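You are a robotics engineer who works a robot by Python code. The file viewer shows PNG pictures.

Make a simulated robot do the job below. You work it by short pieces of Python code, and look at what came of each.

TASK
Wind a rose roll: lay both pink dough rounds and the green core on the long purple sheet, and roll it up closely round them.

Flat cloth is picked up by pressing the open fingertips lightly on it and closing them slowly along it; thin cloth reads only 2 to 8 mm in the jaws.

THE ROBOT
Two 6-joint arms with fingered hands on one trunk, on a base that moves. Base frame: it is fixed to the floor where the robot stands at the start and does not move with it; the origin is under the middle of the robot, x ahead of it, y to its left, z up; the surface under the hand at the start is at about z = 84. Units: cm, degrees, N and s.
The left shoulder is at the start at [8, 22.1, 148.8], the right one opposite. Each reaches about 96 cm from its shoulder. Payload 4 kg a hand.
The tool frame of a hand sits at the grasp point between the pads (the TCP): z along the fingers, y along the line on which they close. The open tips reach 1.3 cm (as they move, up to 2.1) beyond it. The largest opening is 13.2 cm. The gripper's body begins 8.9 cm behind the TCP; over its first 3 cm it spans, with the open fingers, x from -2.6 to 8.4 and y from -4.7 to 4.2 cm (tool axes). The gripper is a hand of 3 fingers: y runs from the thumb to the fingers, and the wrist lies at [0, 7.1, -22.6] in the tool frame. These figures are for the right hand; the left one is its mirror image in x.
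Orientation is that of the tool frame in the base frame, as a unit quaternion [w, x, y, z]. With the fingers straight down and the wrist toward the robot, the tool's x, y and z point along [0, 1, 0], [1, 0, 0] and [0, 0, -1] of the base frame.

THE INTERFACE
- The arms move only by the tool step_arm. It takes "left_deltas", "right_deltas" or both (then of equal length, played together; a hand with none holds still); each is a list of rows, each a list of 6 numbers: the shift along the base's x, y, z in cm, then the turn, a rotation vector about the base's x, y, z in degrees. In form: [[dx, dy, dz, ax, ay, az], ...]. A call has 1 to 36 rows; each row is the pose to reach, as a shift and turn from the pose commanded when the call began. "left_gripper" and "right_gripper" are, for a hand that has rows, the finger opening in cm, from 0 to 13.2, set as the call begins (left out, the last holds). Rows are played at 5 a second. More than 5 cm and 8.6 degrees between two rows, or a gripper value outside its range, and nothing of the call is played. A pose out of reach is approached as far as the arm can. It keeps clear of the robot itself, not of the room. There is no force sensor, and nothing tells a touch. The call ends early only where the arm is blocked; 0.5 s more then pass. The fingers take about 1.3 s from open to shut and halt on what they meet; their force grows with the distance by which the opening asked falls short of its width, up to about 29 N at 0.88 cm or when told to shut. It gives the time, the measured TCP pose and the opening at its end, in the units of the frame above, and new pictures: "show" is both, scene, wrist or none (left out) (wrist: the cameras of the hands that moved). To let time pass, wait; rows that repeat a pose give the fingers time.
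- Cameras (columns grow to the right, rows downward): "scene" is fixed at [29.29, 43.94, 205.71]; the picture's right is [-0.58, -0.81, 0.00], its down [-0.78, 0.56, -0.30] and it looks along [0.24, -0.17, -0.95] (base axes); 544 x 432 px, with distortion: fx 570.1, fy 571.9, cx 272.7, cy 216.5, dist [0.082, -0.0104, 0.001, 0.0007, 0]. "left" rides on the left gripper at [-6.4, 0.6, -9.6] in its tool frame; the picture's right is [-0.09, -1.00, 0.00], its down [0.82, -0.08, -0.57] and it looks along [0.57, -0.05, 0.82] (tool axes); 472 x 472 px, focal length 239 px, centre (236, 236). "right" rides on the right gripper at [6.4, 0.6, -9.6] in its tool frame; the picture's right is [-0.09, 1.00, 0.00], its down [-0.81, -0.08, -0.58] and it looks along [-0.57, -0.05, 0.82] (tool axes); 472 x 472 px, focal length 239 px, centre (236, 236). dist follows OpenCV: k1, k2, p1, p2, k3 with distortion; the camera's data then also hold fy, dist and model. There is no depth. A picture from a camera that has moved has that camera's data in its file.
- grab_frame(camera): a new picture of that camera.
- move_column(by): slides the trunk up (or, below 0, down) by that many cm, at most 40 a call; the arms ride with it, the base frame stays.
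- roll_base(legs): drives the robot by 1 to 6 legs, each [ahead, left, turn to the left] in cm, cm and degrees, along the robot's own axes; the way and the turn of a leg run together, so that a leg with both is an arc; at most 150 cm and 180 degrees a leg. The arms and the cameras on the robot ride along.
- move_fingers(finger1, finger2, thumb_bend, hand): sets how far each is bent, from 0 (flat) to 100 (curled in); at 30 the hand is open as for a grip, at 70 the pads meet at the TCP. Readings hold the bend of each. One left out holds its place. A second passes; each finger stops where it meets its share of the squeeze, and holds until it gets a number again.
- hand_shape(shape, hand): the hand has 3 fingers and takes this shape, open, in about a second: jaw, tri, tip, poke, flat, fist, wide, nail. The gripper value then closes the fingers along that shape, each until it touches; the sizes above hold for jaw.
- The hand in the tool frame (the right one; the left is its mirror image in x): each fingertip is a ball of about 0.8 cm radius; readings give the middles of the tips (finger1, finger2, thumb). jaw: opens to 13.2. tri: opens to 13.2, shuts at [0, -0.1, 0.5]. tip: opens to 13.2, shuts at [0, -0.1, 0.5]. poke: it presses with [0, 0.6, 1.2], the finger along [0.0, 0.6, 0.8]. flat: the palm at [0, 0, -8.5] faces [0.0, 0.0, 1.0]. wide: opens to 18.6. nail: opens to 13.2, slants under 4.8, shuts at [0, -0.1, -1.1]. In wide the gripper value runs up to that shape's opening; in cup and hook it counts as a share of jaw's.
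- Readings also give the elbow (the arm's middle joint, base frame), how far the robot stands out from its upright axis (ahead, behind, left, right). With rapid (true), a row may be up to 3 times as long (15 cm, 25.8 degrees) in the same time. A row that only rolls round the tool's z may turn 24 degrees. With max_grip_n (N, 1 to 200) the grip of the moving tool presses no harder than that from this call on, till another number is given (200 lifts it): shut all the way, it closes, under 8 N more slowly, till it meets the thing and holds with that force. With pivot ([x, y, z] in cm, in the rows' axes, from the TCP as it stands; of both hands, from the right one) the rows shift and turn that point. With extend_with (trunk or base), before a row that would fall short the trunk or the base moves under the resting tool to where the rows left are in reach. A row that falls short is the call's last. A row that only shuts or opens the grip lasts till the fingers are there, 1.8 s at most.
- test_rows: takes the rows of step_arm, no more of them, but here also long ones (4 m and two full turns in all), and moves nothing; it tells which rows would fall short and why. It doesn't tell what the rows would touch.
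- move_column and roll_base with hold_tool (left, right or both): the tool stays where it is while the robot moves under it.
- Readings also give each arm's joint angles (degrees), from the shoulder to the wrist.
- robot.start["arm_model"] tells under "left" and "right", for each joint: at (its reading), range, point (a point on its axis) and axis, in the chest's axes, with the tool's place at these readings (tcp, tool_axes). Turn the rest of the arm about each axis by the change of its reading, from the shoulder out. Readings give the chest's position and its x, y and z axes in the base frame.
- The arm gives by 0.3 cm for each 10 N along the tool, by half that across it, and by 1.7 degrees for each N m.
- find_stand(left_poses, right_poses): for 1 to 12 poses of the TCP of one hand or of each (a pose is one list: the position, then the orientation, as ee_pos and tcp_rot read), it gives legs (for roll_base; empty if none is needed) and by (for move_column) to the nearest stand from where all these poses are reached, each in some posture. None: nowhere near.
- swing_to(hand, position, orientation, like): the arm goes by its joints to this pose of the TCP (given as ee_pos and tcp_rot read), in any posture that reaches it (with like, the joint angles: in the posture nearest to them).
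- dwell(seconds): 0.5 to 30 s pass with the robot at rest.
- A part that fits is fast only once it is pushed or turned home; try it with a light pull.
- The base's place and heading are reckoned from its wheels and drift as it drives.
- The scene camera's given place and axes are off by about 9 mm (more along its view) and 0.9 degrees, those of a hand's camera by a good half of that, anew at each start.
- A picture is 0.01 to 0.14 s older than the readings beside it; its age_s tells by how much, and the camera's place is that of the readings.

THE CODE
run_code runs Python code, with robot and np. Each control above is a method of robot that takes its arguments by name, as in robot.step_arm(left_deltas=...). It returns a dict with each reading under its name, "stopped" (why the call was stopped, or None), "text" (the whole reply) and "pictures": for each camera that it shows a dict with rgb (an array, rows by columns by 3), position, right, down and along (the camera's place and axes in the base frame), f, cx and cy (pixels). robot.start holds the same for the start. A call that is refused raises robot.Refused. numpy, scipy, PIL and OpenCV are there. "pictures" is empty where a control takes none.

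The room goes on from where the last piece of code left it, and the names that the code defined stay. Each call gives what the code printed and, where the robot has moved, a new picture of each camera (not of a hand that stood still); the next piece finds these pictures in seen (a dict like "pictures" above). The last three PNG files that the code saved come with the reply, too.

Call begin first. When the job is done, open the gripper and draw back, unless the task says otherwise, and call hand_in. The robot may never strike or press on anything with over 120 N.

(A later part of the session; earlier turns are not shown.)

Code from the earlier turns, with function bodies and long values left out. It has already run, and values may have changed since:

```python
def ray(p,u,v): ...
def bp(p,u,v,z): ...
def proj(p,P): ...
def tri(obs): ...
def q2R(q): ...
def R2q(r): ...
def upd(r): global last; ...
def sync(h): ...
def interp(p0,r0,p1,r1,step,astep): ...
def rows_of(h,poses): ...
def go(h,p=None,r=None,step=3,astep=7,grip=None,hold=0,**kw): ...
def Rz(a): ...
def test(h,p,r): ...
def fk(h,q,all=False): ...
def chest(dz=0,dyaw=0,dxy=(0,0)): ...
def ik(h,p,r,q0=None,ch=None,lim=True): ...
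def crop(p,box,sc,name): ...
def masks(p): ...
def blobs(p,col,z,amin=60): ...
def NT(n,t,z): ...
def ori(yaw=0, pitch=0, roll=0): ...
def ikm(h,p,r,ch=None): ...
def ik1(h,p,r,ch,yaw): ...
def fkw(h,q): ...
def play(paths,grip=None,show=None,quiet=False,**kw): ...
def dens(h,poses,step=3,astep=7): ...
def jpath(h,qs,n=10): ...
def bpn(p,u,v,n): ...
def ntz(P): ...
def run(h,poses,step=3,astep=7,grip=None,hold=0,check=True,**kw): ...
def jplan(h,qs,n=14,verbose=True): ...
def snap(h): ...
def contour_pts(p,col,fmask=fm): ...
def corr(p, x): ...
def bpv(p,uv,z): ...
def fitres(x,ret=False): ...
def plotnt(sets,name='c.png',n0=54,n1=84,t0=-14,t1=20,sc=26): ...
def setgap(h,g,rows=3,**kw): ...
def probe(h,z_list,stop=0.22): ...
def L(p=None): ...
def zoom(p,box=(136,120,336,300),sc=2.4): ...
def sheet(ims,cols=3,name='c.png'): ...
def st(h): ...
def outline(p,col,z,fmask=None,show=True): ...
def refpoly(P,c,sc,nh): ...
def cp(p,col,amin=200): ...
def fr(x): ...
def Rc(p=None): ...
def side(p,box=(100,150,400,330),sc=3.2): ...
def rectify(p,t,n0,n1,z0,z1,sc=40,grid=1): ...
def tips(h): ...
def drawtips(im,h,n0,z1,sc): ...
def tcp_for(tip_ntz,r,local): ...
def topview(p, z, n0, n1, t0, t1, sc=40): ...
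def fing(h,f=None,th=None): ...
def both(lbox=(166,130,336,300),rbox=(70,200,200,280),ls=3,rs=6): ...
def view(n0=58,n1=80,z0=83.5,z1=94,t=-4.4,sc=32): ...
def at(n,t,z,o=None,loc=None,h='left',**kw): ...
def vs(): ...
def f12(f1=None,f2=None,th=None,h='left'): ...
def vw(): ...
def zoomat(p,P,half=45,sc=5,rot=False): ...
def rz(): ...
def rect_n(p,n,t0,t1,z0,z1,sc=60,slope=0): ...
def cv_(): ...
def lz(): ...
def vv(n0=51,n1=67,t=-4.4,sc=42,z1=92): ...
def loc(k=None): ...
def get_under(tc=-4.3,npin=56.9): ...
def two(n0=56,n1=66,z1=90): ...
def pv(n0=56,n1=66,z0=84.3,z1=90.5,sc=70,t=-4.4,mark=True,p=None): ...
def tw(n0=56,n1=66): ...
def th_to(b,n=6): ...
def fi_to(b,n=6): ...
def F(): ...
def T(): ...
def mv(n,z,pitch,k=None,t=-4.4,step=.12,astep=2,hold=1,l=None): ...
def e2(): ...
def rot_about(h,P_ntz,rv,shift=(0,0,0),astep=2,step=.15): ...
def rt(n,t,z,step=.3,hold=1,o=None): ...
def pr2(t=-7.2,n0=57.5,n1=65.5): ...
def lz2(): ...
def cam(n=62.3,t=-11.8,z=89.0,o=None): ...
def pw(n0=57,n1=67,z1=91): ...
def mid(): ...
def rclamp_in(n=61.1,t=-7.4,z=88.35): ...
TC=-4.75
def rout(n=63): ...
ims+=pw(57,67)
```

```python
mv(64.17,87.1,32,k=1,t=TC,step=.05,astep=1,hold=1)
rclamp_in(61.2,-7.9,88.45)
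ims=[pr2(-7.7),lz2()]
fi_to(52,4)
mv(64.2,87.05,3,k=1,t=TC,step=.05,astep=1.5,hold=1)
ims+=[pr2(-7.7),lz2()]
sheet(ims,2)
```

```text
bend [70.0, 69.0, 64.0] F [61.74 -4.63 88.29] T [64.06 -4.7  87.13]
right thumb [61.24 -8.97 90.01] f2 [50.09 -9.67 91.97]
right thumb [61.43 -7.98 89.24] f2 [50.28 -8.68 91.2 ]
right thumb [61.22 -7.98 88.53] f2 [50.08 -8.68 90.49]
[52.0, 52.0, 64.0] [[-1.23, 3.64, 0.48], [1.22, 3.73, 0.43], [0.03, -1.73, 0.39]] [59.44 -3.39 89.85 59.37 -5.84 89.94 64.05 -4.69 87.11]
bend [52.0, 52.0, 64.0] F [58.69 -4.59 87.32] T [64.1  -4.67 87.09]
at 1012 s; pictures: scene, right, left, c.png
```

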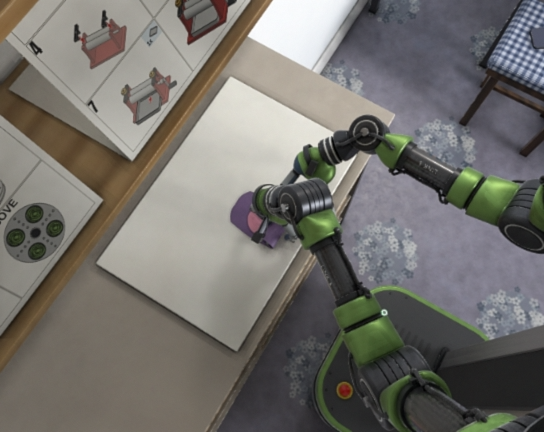

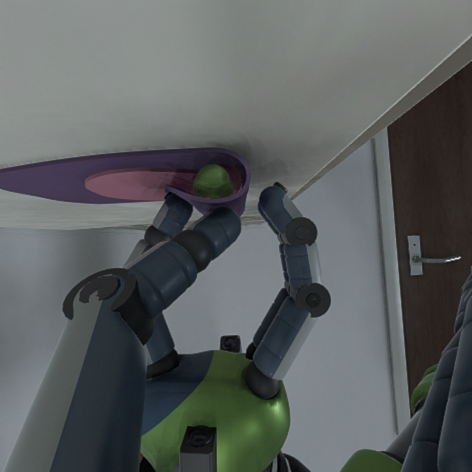

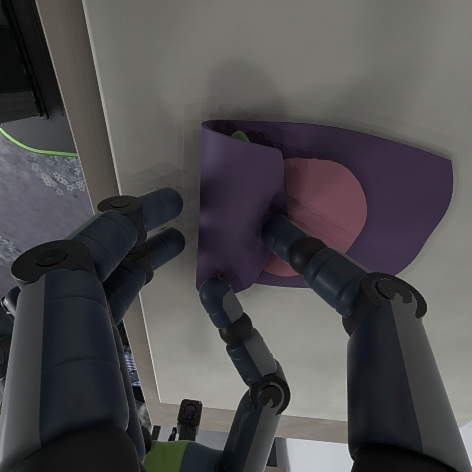

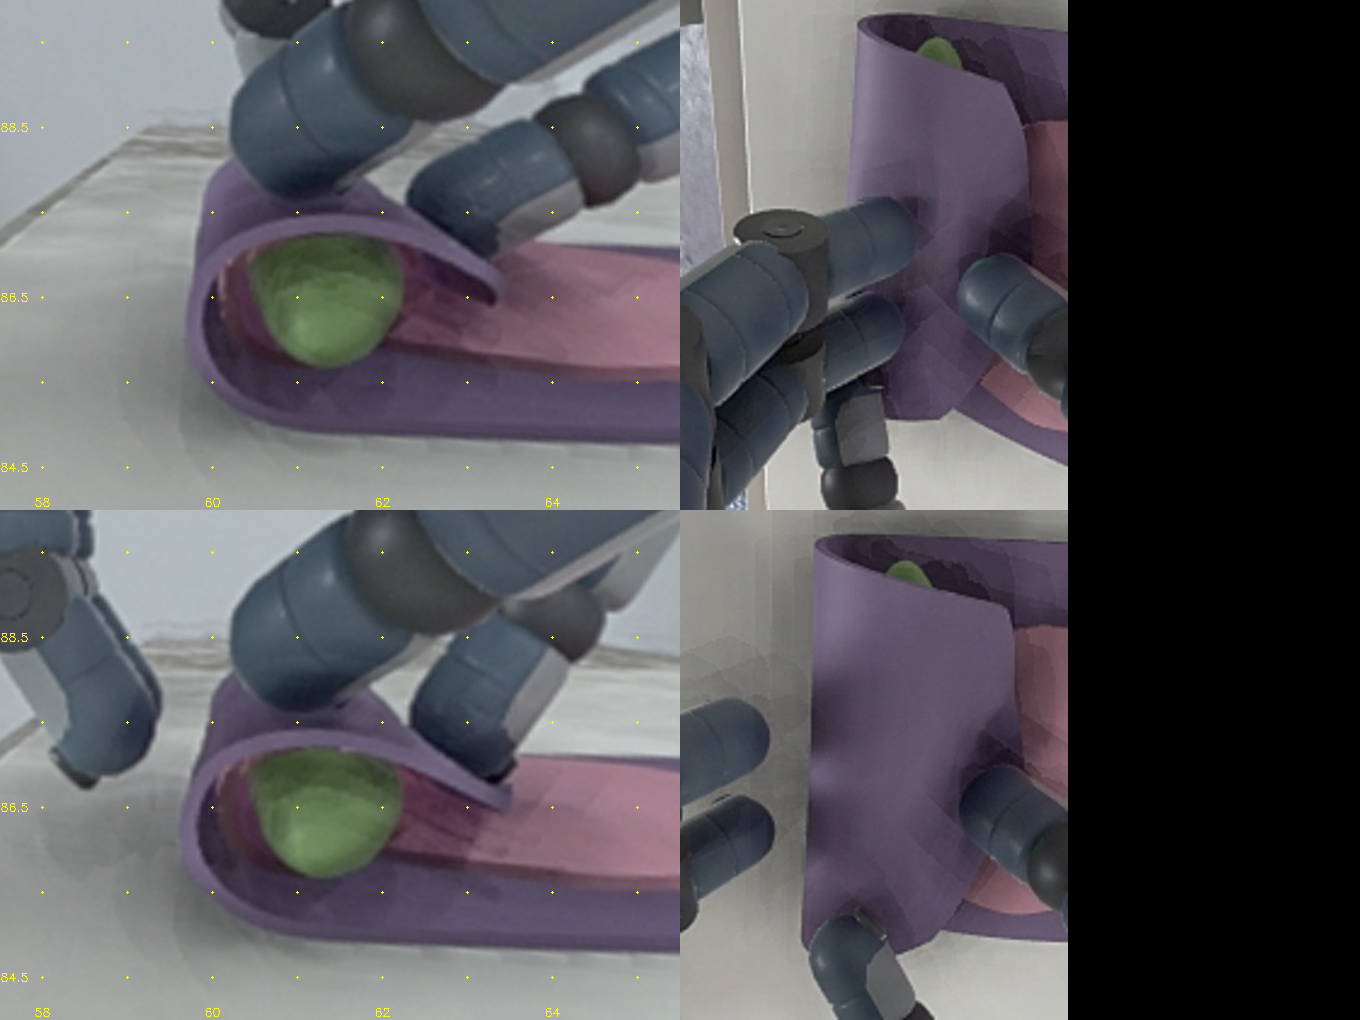

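```python
mv(64.2,87.05,0,k=1,t=TC,step=.05,astep=1.5,hold=1)
fi_to(55,1)
rout(63.3)
ims=pw(57,67)
fi_to(58,1); mv(64.15,87.1,5,k=1,t=TC,step=.05,astep=1,hold=1)
fi_to(60,1); ims+=pw(57,67)
sheet(ims,2)
```

```text
bend [52.0, 52.0, 64.0] F [58.72 -4.55 86.87] T [64.14 -4.64 86.94]
[55.0, 55.0, 64.0] [[-1.14, 3.32, 0.54], [1.16, 3.28, 0.52], [0.03, -1.73, 0.39]] [59.11 -3.43 86.77 59.12 -5.73 86.79 64.14 -4.65 86.93]
right thumb [61.35 -8.31 89.57] f2 [50.2  -9.04 91.52]
right thumb [ 61.89 -12.46  89.89] f2 [ 50.74 -13.18  91.82]
cam [ 62.95 -21.94  88.63] [ 53.08 -13.31  88.7   53.12 -12.21  90.77  71.49 -11.58  89.03]
[57.0, 57.0, 64.0] [[-1.15, 3.0, 0.54], [1.24, 2.94, 0.53], [-0.1, -1.87, 0.45]] [59.43 -3.44 86.77 59.47 -5.83 86.78 64.29 -4.53 86.88]
bend [57.0, 57.0, 64.0] F [59.33 -4.68 87.3 ] T [64.16 -4.58 86.96]
[60.0, 60.0, 64.0] [[-1.1, 2.5, 0.53], [1.18, 2.5, 0.5], [-0.1, -1.87, 0.45]] [59.79 -3.55 87.26 59.77 -5.83 87.28 64.14 -4.58 86.96]
at 1025 s; pictures: scene, right, left, c.png
```

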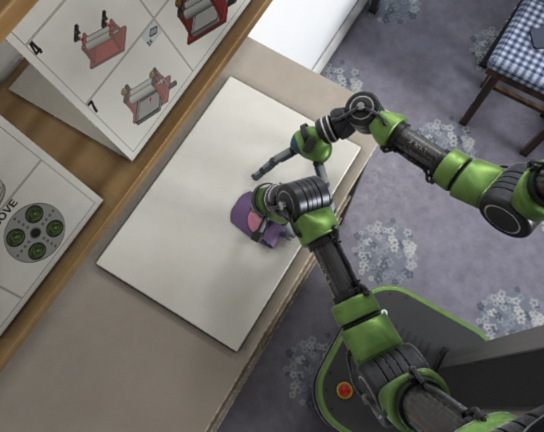

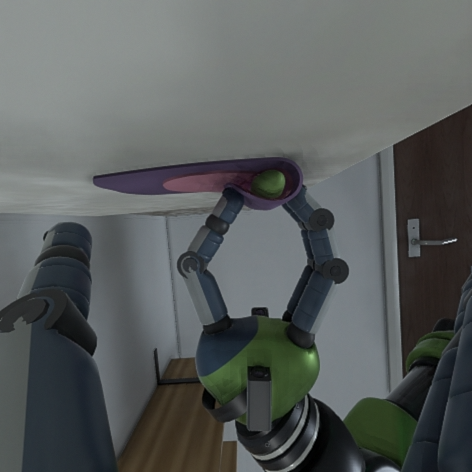

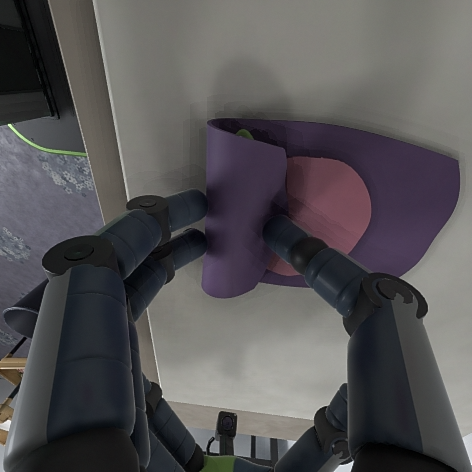

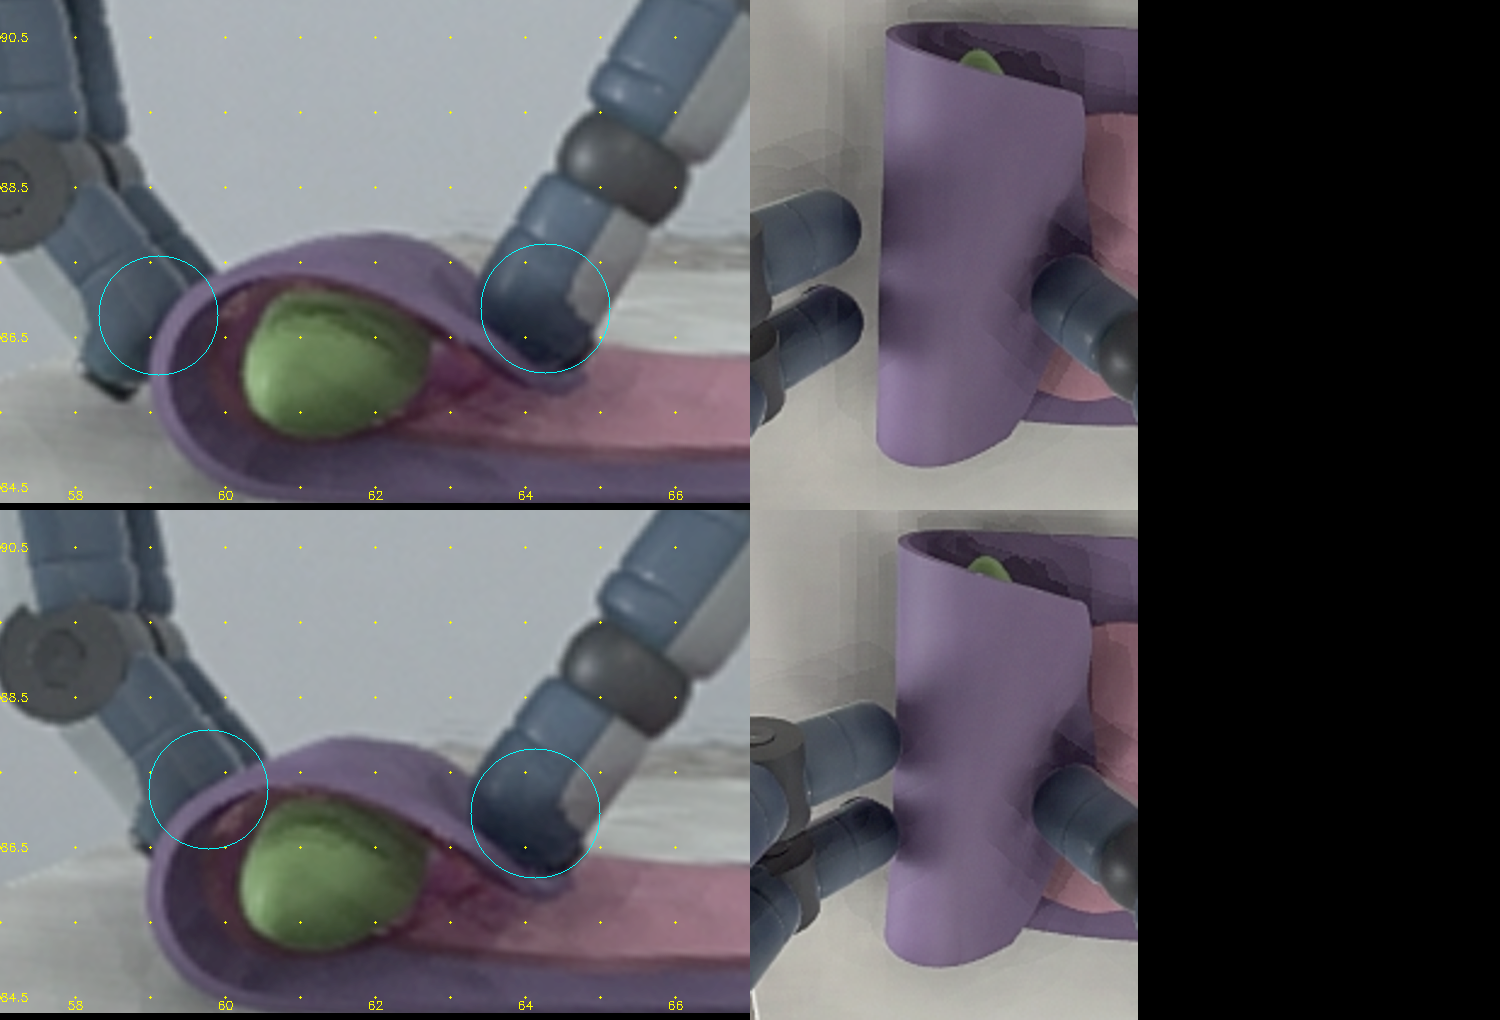

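```python
fi_to(62,1); mv(64.15,87.1,10,k=1,t=TC,step=.05,astep=1,hold=1); ims=pw(57,67)
fi_to(64,1); mv(64.15,87.1,17,k=1,t=TC,step=.05,astep=1,hold=1); ims+=pw(57,67)
sheet(ims,2)
```

```text
[62.0, 61.0, 64.0] [[-1.18, 2.11, 0.48], [1.26, 2.16, 0.59], [-0.1, -1.87, 0.45]] [60.21 -3.45 87.33 60.13 -5.89 87.21 64.17 -4.56 86.99]
bend [62.0, 62.0, 64.0] F [60.16 -4.59 87.5 ] T [64.12 -4.48 86.91]
[64.0, 63.0, 64.0] [[-1.22, 1.92, 0.47], [1.19, 1.91, 0.68], [-0.1, -1.87, 0.45]] [60.39 -3.34 87.56 60.34 -5.75 87.35 64.12 -4.49 86.94]
bend [64.0, 63.0, 64.0] F [60.47 -4.49 88.11] T [64.17 -4.56 87.13]
at 1030 s; pictures: scene, left, c.png
```

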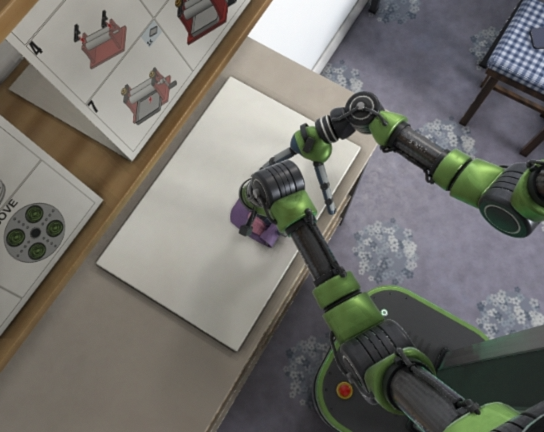

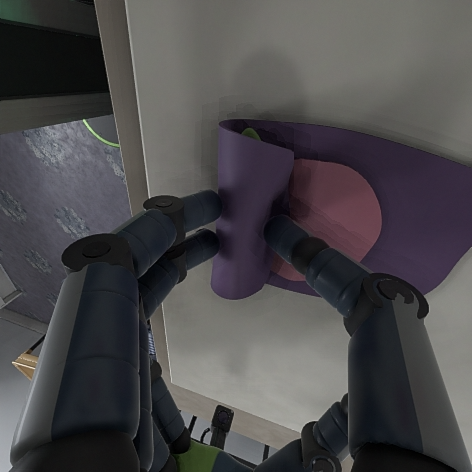

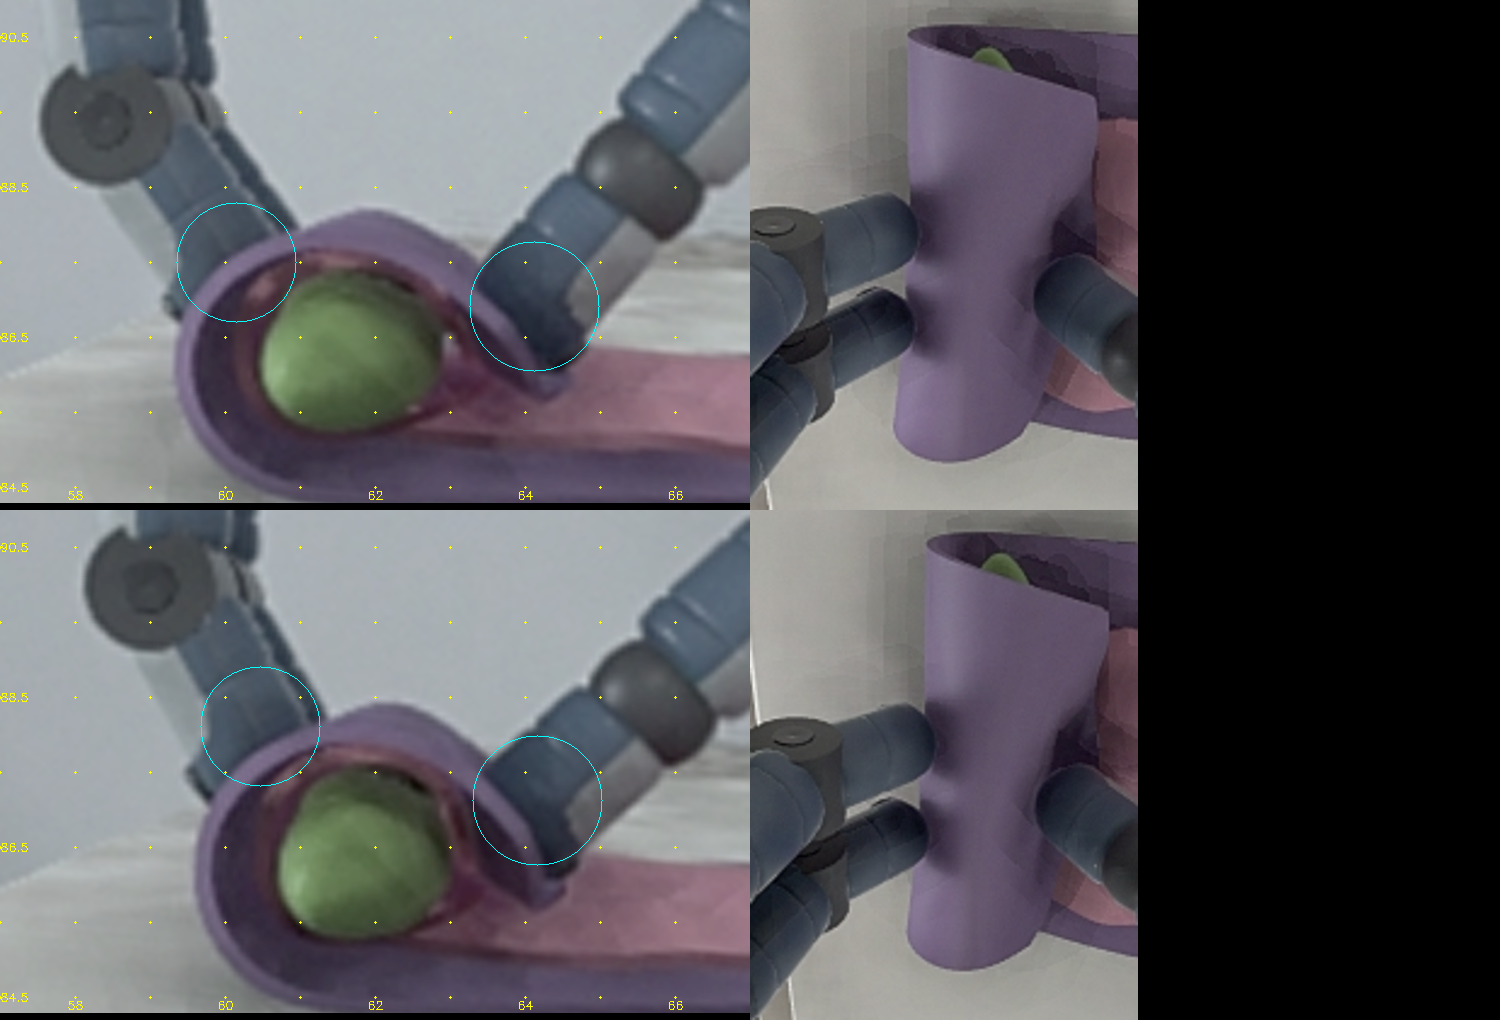

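```python
mv(64.15,87.1,21,k=1,t=TC,step=.05,astep=1,hold=0); fi_to(66,1); mv(64.15,87.1,27,k=1,t=TC,step=.05,astep=1,hold=1); ims=pw(58,68)
fi_to(68,1); mv(64.2,87.15,35,k=1,t=TC,step=.05,astep=1,hold=1); ims+=pw(58,68)
sheet(ims,2)
```

```text
bend [64.0, 64.0, 63.0] F [60.52 -4.68 88.16] T [64.03 -4.69 86.96]
[65.0, 65.0, 63.0] [[-1.16, 1.59, 0.53], [1.19, 1.69, 0.6], [-0.01, -1.98, 0.37]] [60.75 -3.53 88.09 60.62 -5.88 88.06 64.13 -4.69 86.95]
bend [66.0, 65.0, 63.0] F [60.98 -4.81 88.31] T [64.04 -4.67 86.98]
[67.0, 67.0, 63.0] [[-1.22, 1.2, 0.55], [1.27, 1.33, 0.59], [-0.02, -1.98, 0.33]] [61.21 -3.53 88.25 61.07 -6.02 88.27 64.14 -4.73 86.99]
bend [67.0, 68.0, 63.0] F [61.5  -4.61 88.62] T [64.11 -4.71 86.94]
at 1037 s; pictures: scene, left, c.png
```

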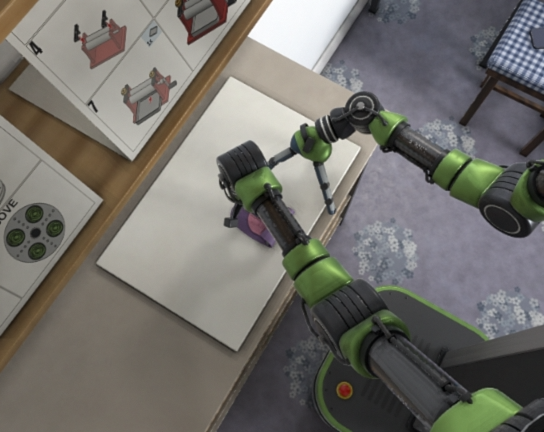

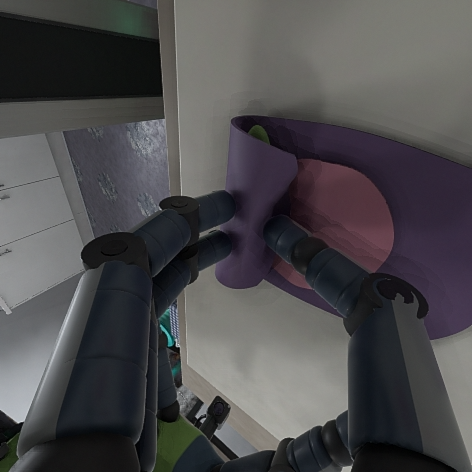

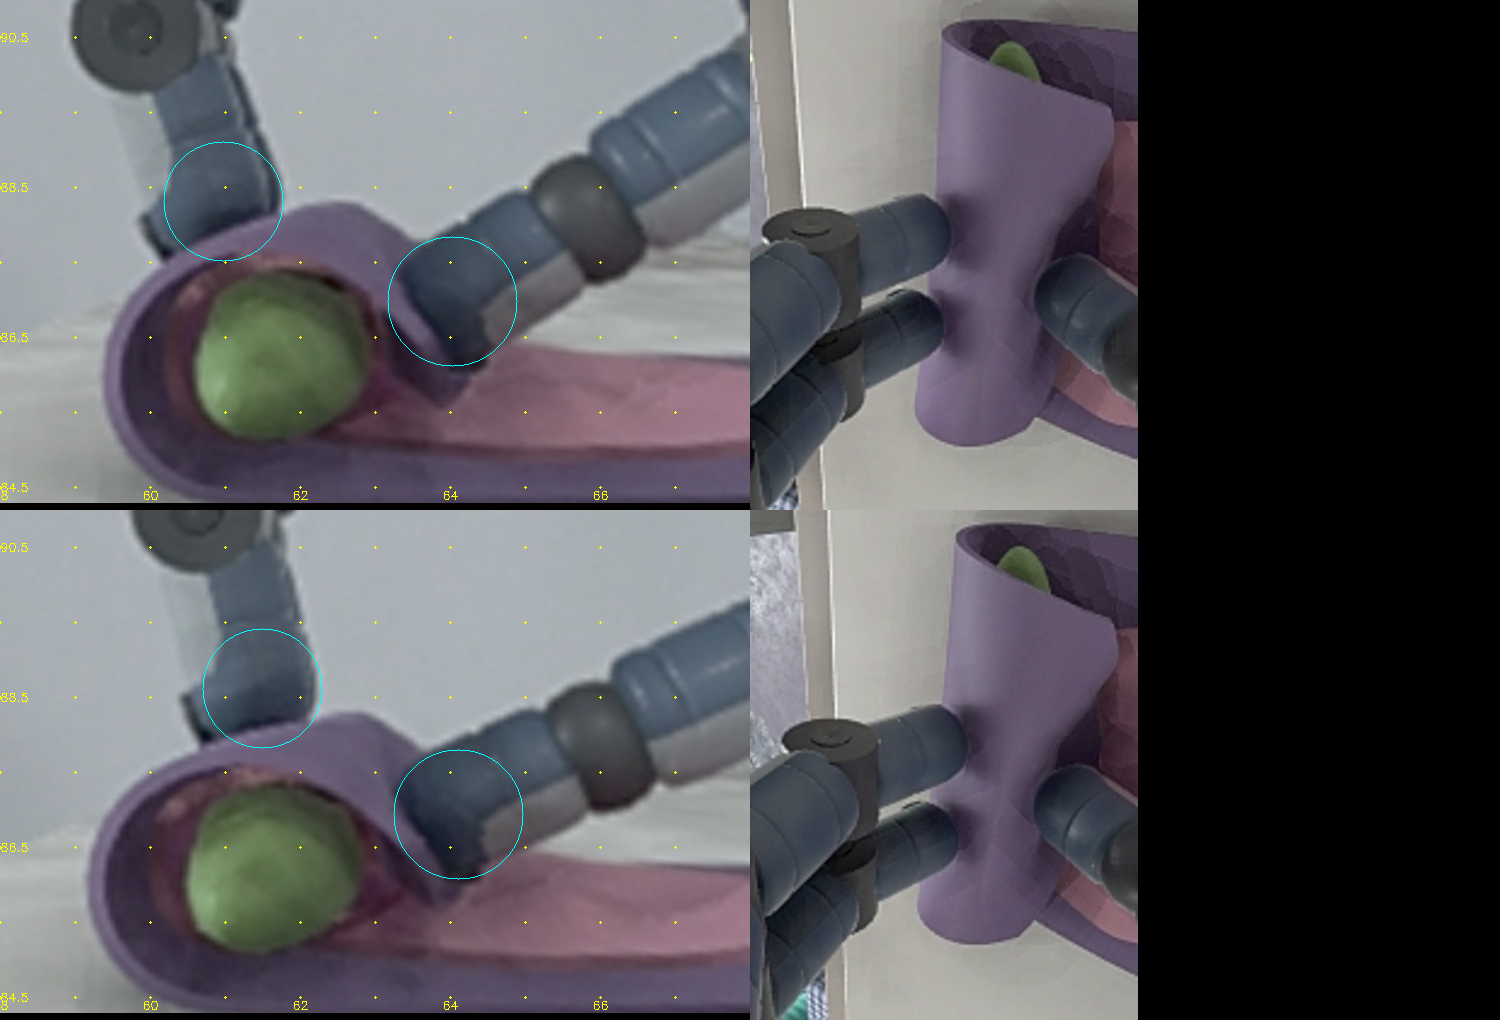

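```python
fi_to(64,1); mv(64.1,87.05,24,k=1,t=TC,step=.05,astep=1.5,hold=0)
fi_to(60,1); mv(64.1,87.05,7,k=1,t=TC,step=.05,astep=1.5,hold=1); ims=pw(58,68)
fi_to(62,1); mv(64.1,87.1,11,k=1,t=TC,step=.05,astep=1,hold=0); fi_to(64,1); ims+=pw(58,68)
sheet(ims,2)
```

```text
[64.0, 64.0, 64.0] [[-1.21, 1.69, 0.48], [1.21, 1.81, 0.42], [0.06, -1.91, 0.42]] [61.12 -3.41 88.93 61.05 -5.83 89.06 64.11 -4.7  86.94]
bend [64.0, 64.0, 64.0] F [60.71 -4.65 88.34] T [64.01 -4.71 87.02]
[60.0, 60.0, 64.0] [[-1.19, 2.32, 0.54], [1.19, 2.45, 0.48], [0.0, -1.81, 0.38]] [60.2  -3.51 88.55 60.1  -5.89 88.66 64.03 -4.71 87.01]
bend [60.0, 60.0, 64.0] F [59.78 -4.64 87.42] T [64.11 -4.66 87.01]
[62.0, 61.0, 64.0] [[-1.18, 2.26, 0.47], [1.14, 2.19, 0.52], [-0.04, -1.88, 0.39]] [60.07 -3.46 87.42 60.13 -5.78 87.37 64.19 -4.62 86.99]
bend [62.0, 62.0, 64.0] F [60.16 -4.68 87.6 ] T [64.11 -4.69 86.95]
[63.0, 63.0, 64.0] [[-1.22, 1.93, 0.49], [1.18, 1.89, 0.51], [-0.04, -1.88, 0.39]] [60.34 -3.5  87.58 60.37 -5.9  87.57 64.1  -4.7  86.96]
at 1047 s; pictures: scene, left, c.png
```

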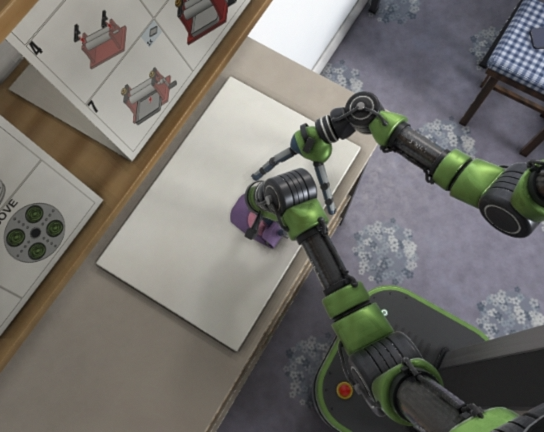

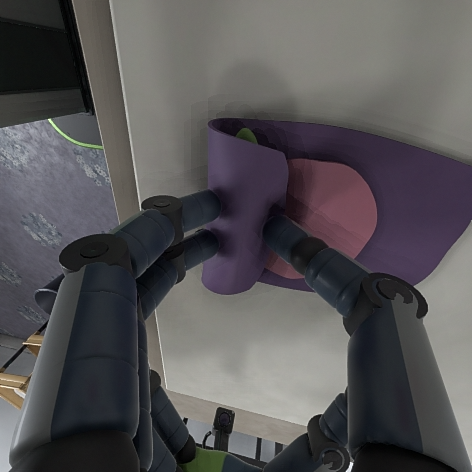

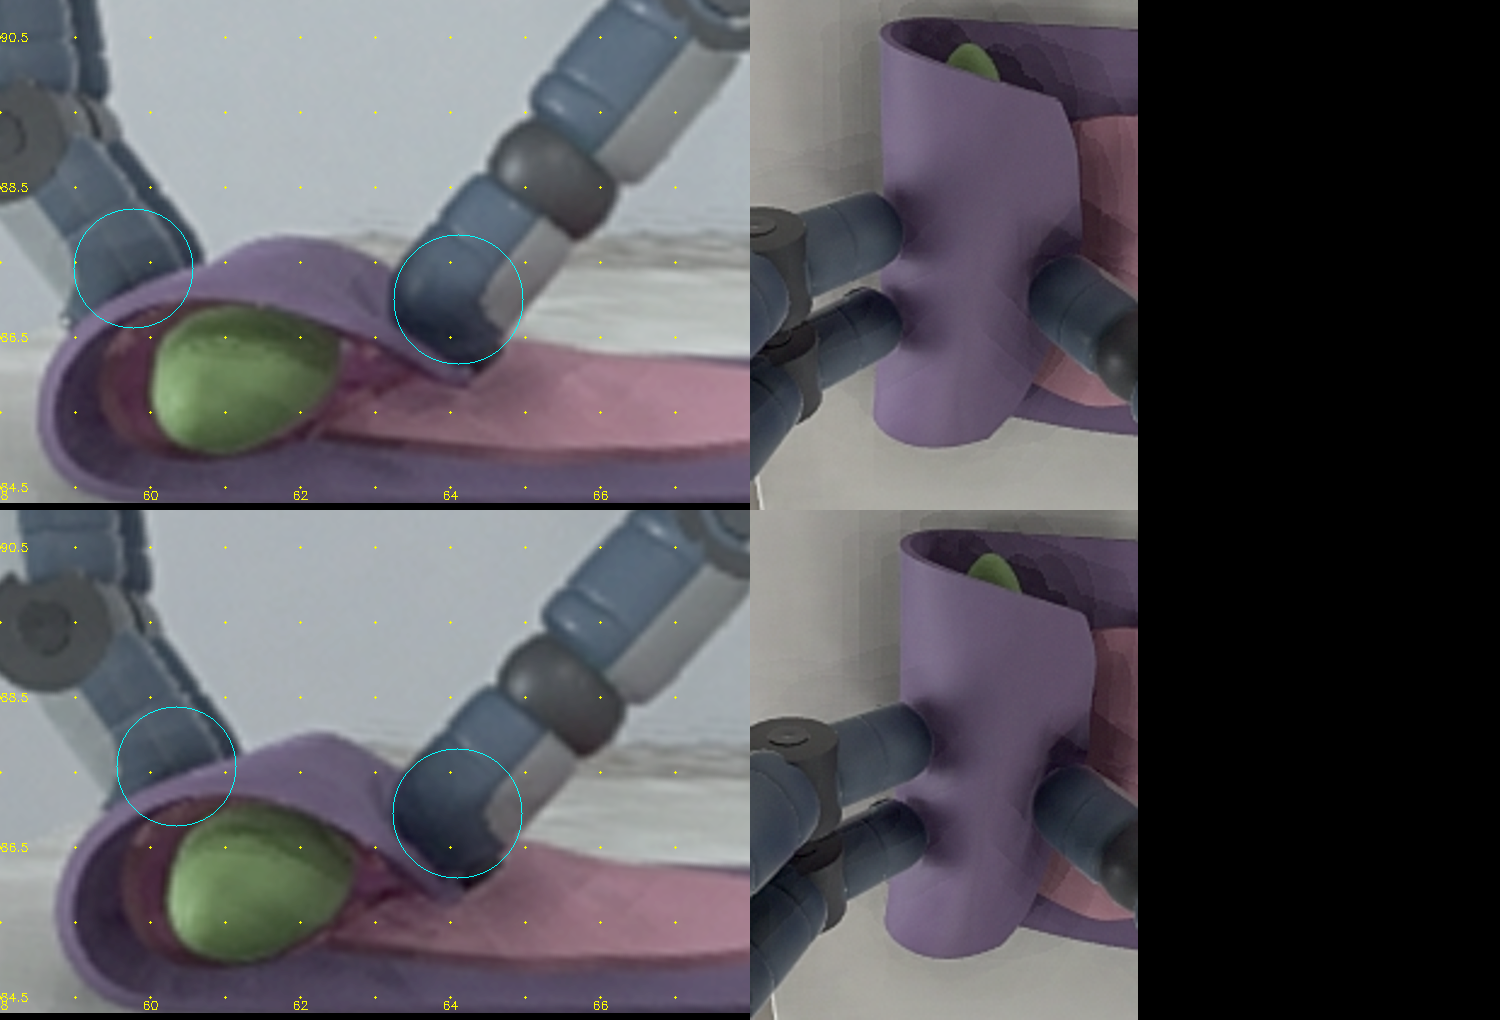

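```python
fi_to(51,4); mv(64.12,87.05,-4,k=1,t=TC,step=.05,astep=1.5,hold=1); ims=pw(57,67)
fi_to(56,2); fi_to(59,1); mv(64.12,87.05,0,k=1,t=TC,step=.05,astep=1,hold=0); fi_to(61,1); mv(64.12,87.05,4,k=1,t=TC,step=.05,astep=1,hold=1)
ims+=pw(57,67)
sheet(ims,2)
```

```text
[51.0, 51.0, 64.0] [[-1.17, 3.92, 0.41], [1.24, 3.91, 0.51], [-0.04, -1.88, 0.39]] [58.43 -3.54 88.02 58.41 -5.95 87.93 64.12 -4.7  86.94]
bend [51.0, 51.0, 64.0] F [58.37 -4.64 86.49] T [64.15 -4.58 86.94]
[56.0, 55.0, 64.0] [[-1.24, 3.12, 0.53], [1.26, 3.3, 0.55], [-0.04, -1.88, 0.39]] [59.16 -3.35 86.47 58.98 -5.85 86.43 64.14 -4.57 86.93]
[59.0, 59.0, 64.0] [[-1.24, 2.7, 0.46], [1.18, 2.67, 0.65], [-0.04, -1.88, 0.39]] [59.56 -3.36 86.58 59.6  -5.78 86.38 64.13 -4.57 86.94]
bend [59.0, 59.0, 64.0] F [59.55 -4.47 86.75] T [64.09 -4.48 86.91]
[61.0, 61.0, 64.0] [[-1.22, 2.27, 0.47], [1.18, 2.29, 0.58], [-0.04, -1.88, 0.39]] [59.94 -3.27 86.83 59.91 -5.67 86.72 64.09 -4.47 86.91]
bend [61.0, 61.0, 64.0] F [60.   -4.56 87.  ] T [64.16 -4.56 86.85]
at 1058 s; pictures: scene, left, c.png
```

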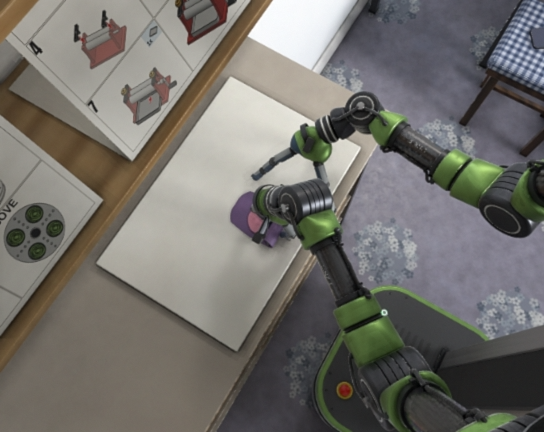

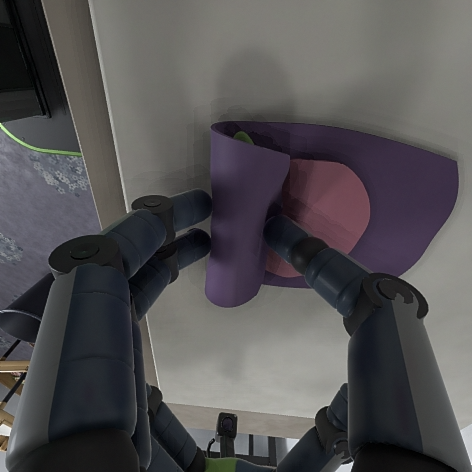

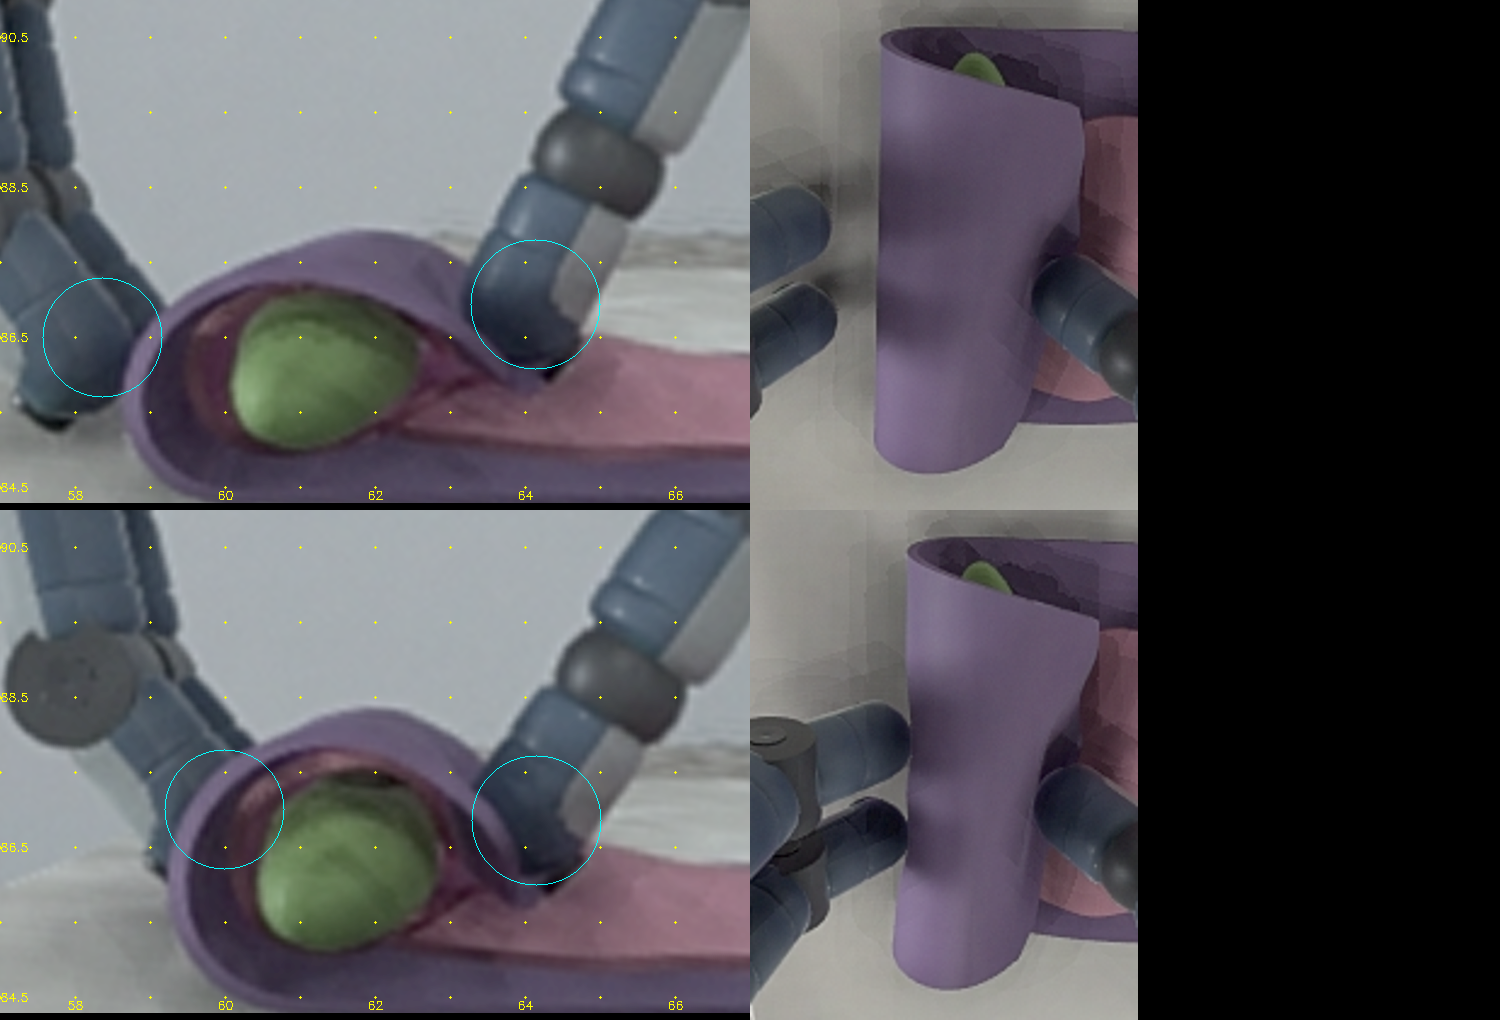

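```python
fi_to(63,1); mv(64.15,87.1,9,k=1,t=TC,step=.05,astep=1,hold=1); ims=pw(58,68)
mv(64.5,87.2,15,k=1,t=TC,step=.04,astep=.7,hold=1); ims+=pw(58,68)
sheet(ims,2)
```

```text
[63.0, 62.0, 64.0] [[-1.22, 1.99, 0.63], [1.17, 1.95, 0.6], [-0.04, -1.88, 0.39]] [60.27 -3.35 86.89 60.3  -5.74 86.92 64.14 -4.55 86.86]
bend [63.0, 63.0, 64.0] F [60.36 -4.66 87.36] T [64.33 -4.72 86.92]
bend [63.0, 63.0, 64.0] F [60.49 -4.67 87.89] T [64.4  -4.73 87.01]
at 1062 s; pictures: scene, left, c.png
```

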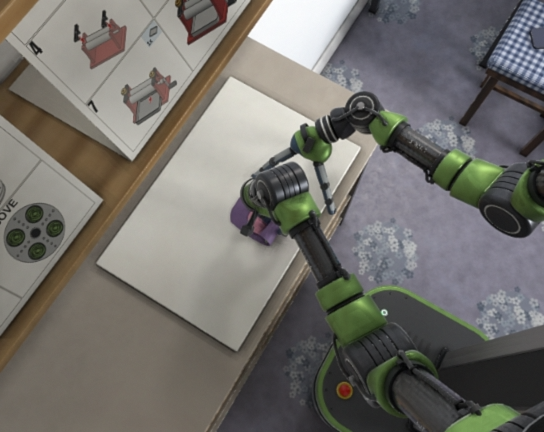

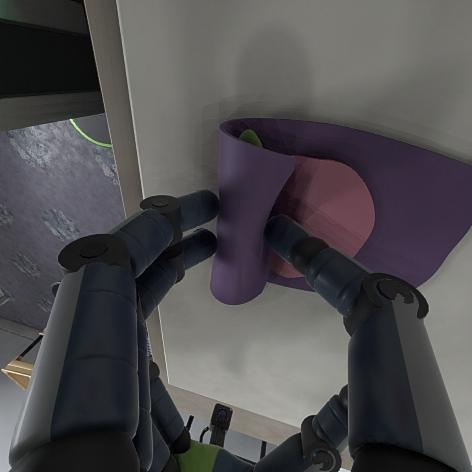

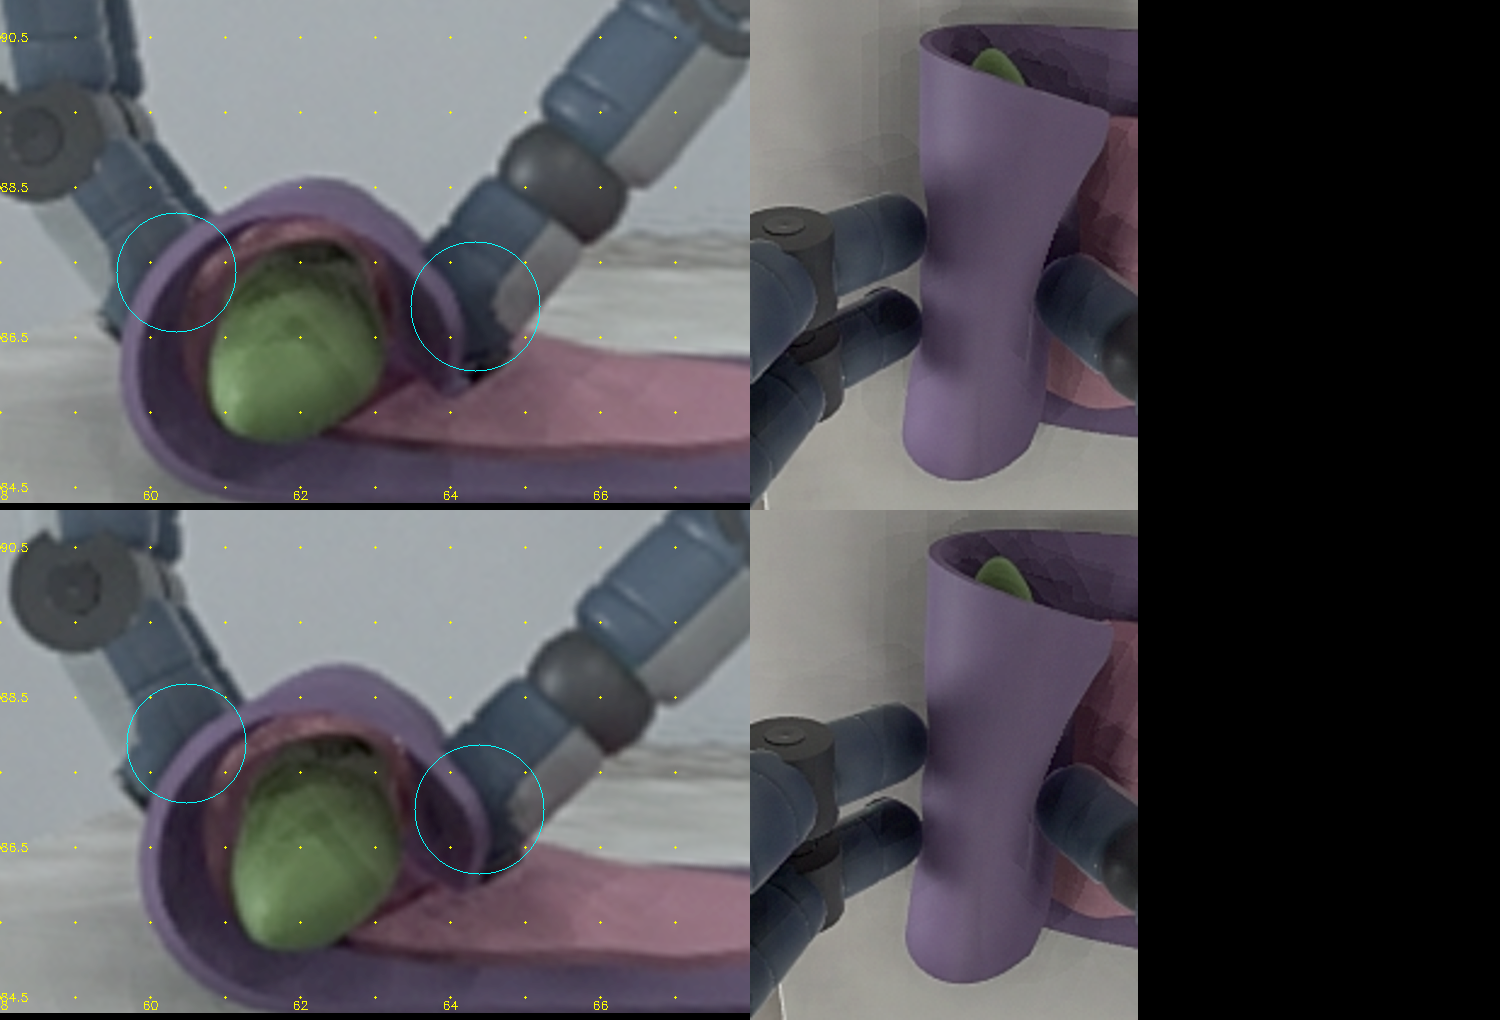

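```python
mv(64.8,87.2,19,k=1,t=TC,step=.04,astep=.7,hold=1); ims=pw(58,68)
mv(65.15,87.25,23,k=1,t=TC,step=.04,astep=.7,hold=1); ims+=pw(58,68)
sheet(ims,2)
```

```text
bend [63.0, 63.0, 64.0] F [61.01 -4.68 88.25] T [64.7  -4.77 87.15]
bend [63.0, 63.0, 64.0] F [61.64 -4.67 88.5 ] T [65.24 -4.77 87.14]
at 1067 s; pictures: scene, left, c.png
```

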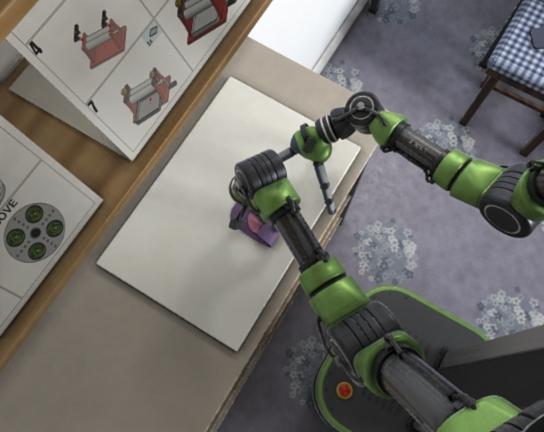

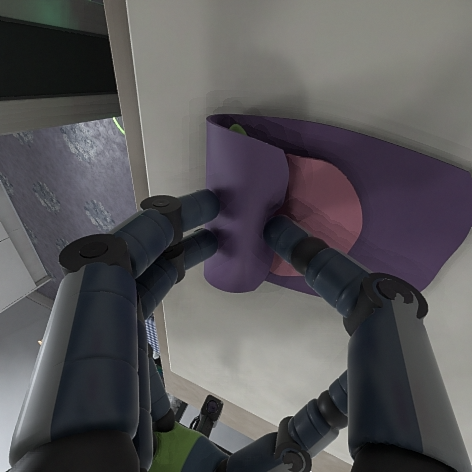

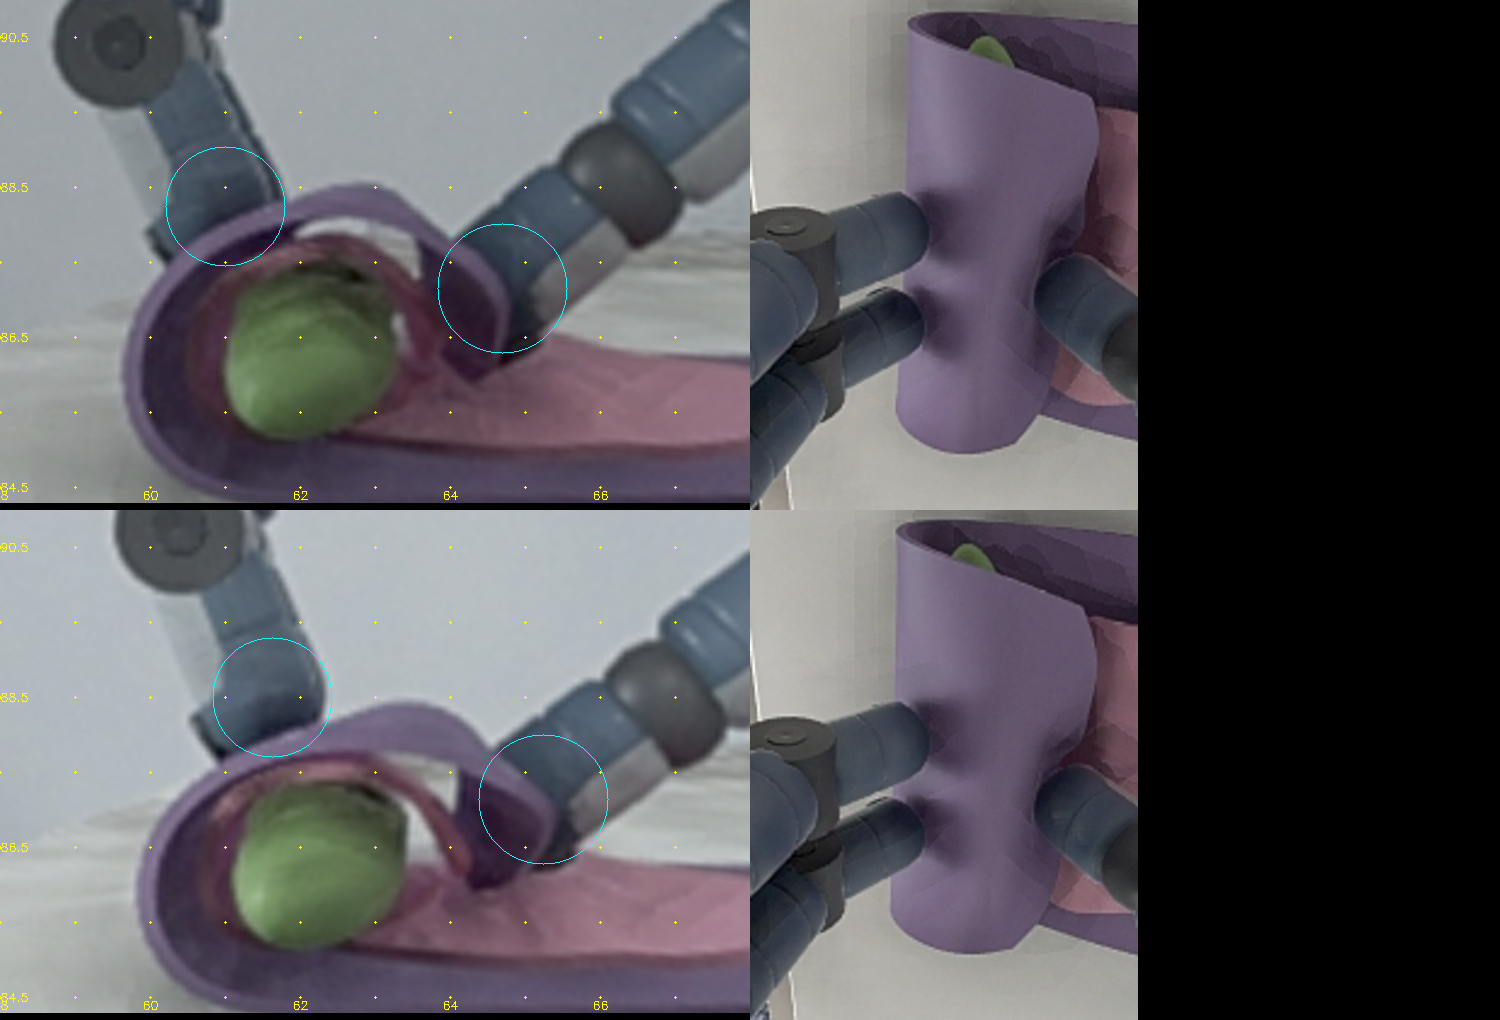

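```python
mv(62.05,88.58,22,t=TC,step=.04,astep=.7,hold=1); ims=pw(58,68)
mv(62.55,88.58,21,t=TC,step=.04,astep=.7,hold=1); ims+=pw(58,68)
sheet(ims,2)
```

```text
bend [63.0, 63.0, 64.0] F [62.   -4.62 88.53] T [65.63 -4.71 87.22]
bend [63.0, 63.0, 64.0] F [62.55 -4.63 88.47] T [66.19 -4.73 87.2 ]
at 1073 s; pictures: scene, left, c.png
```

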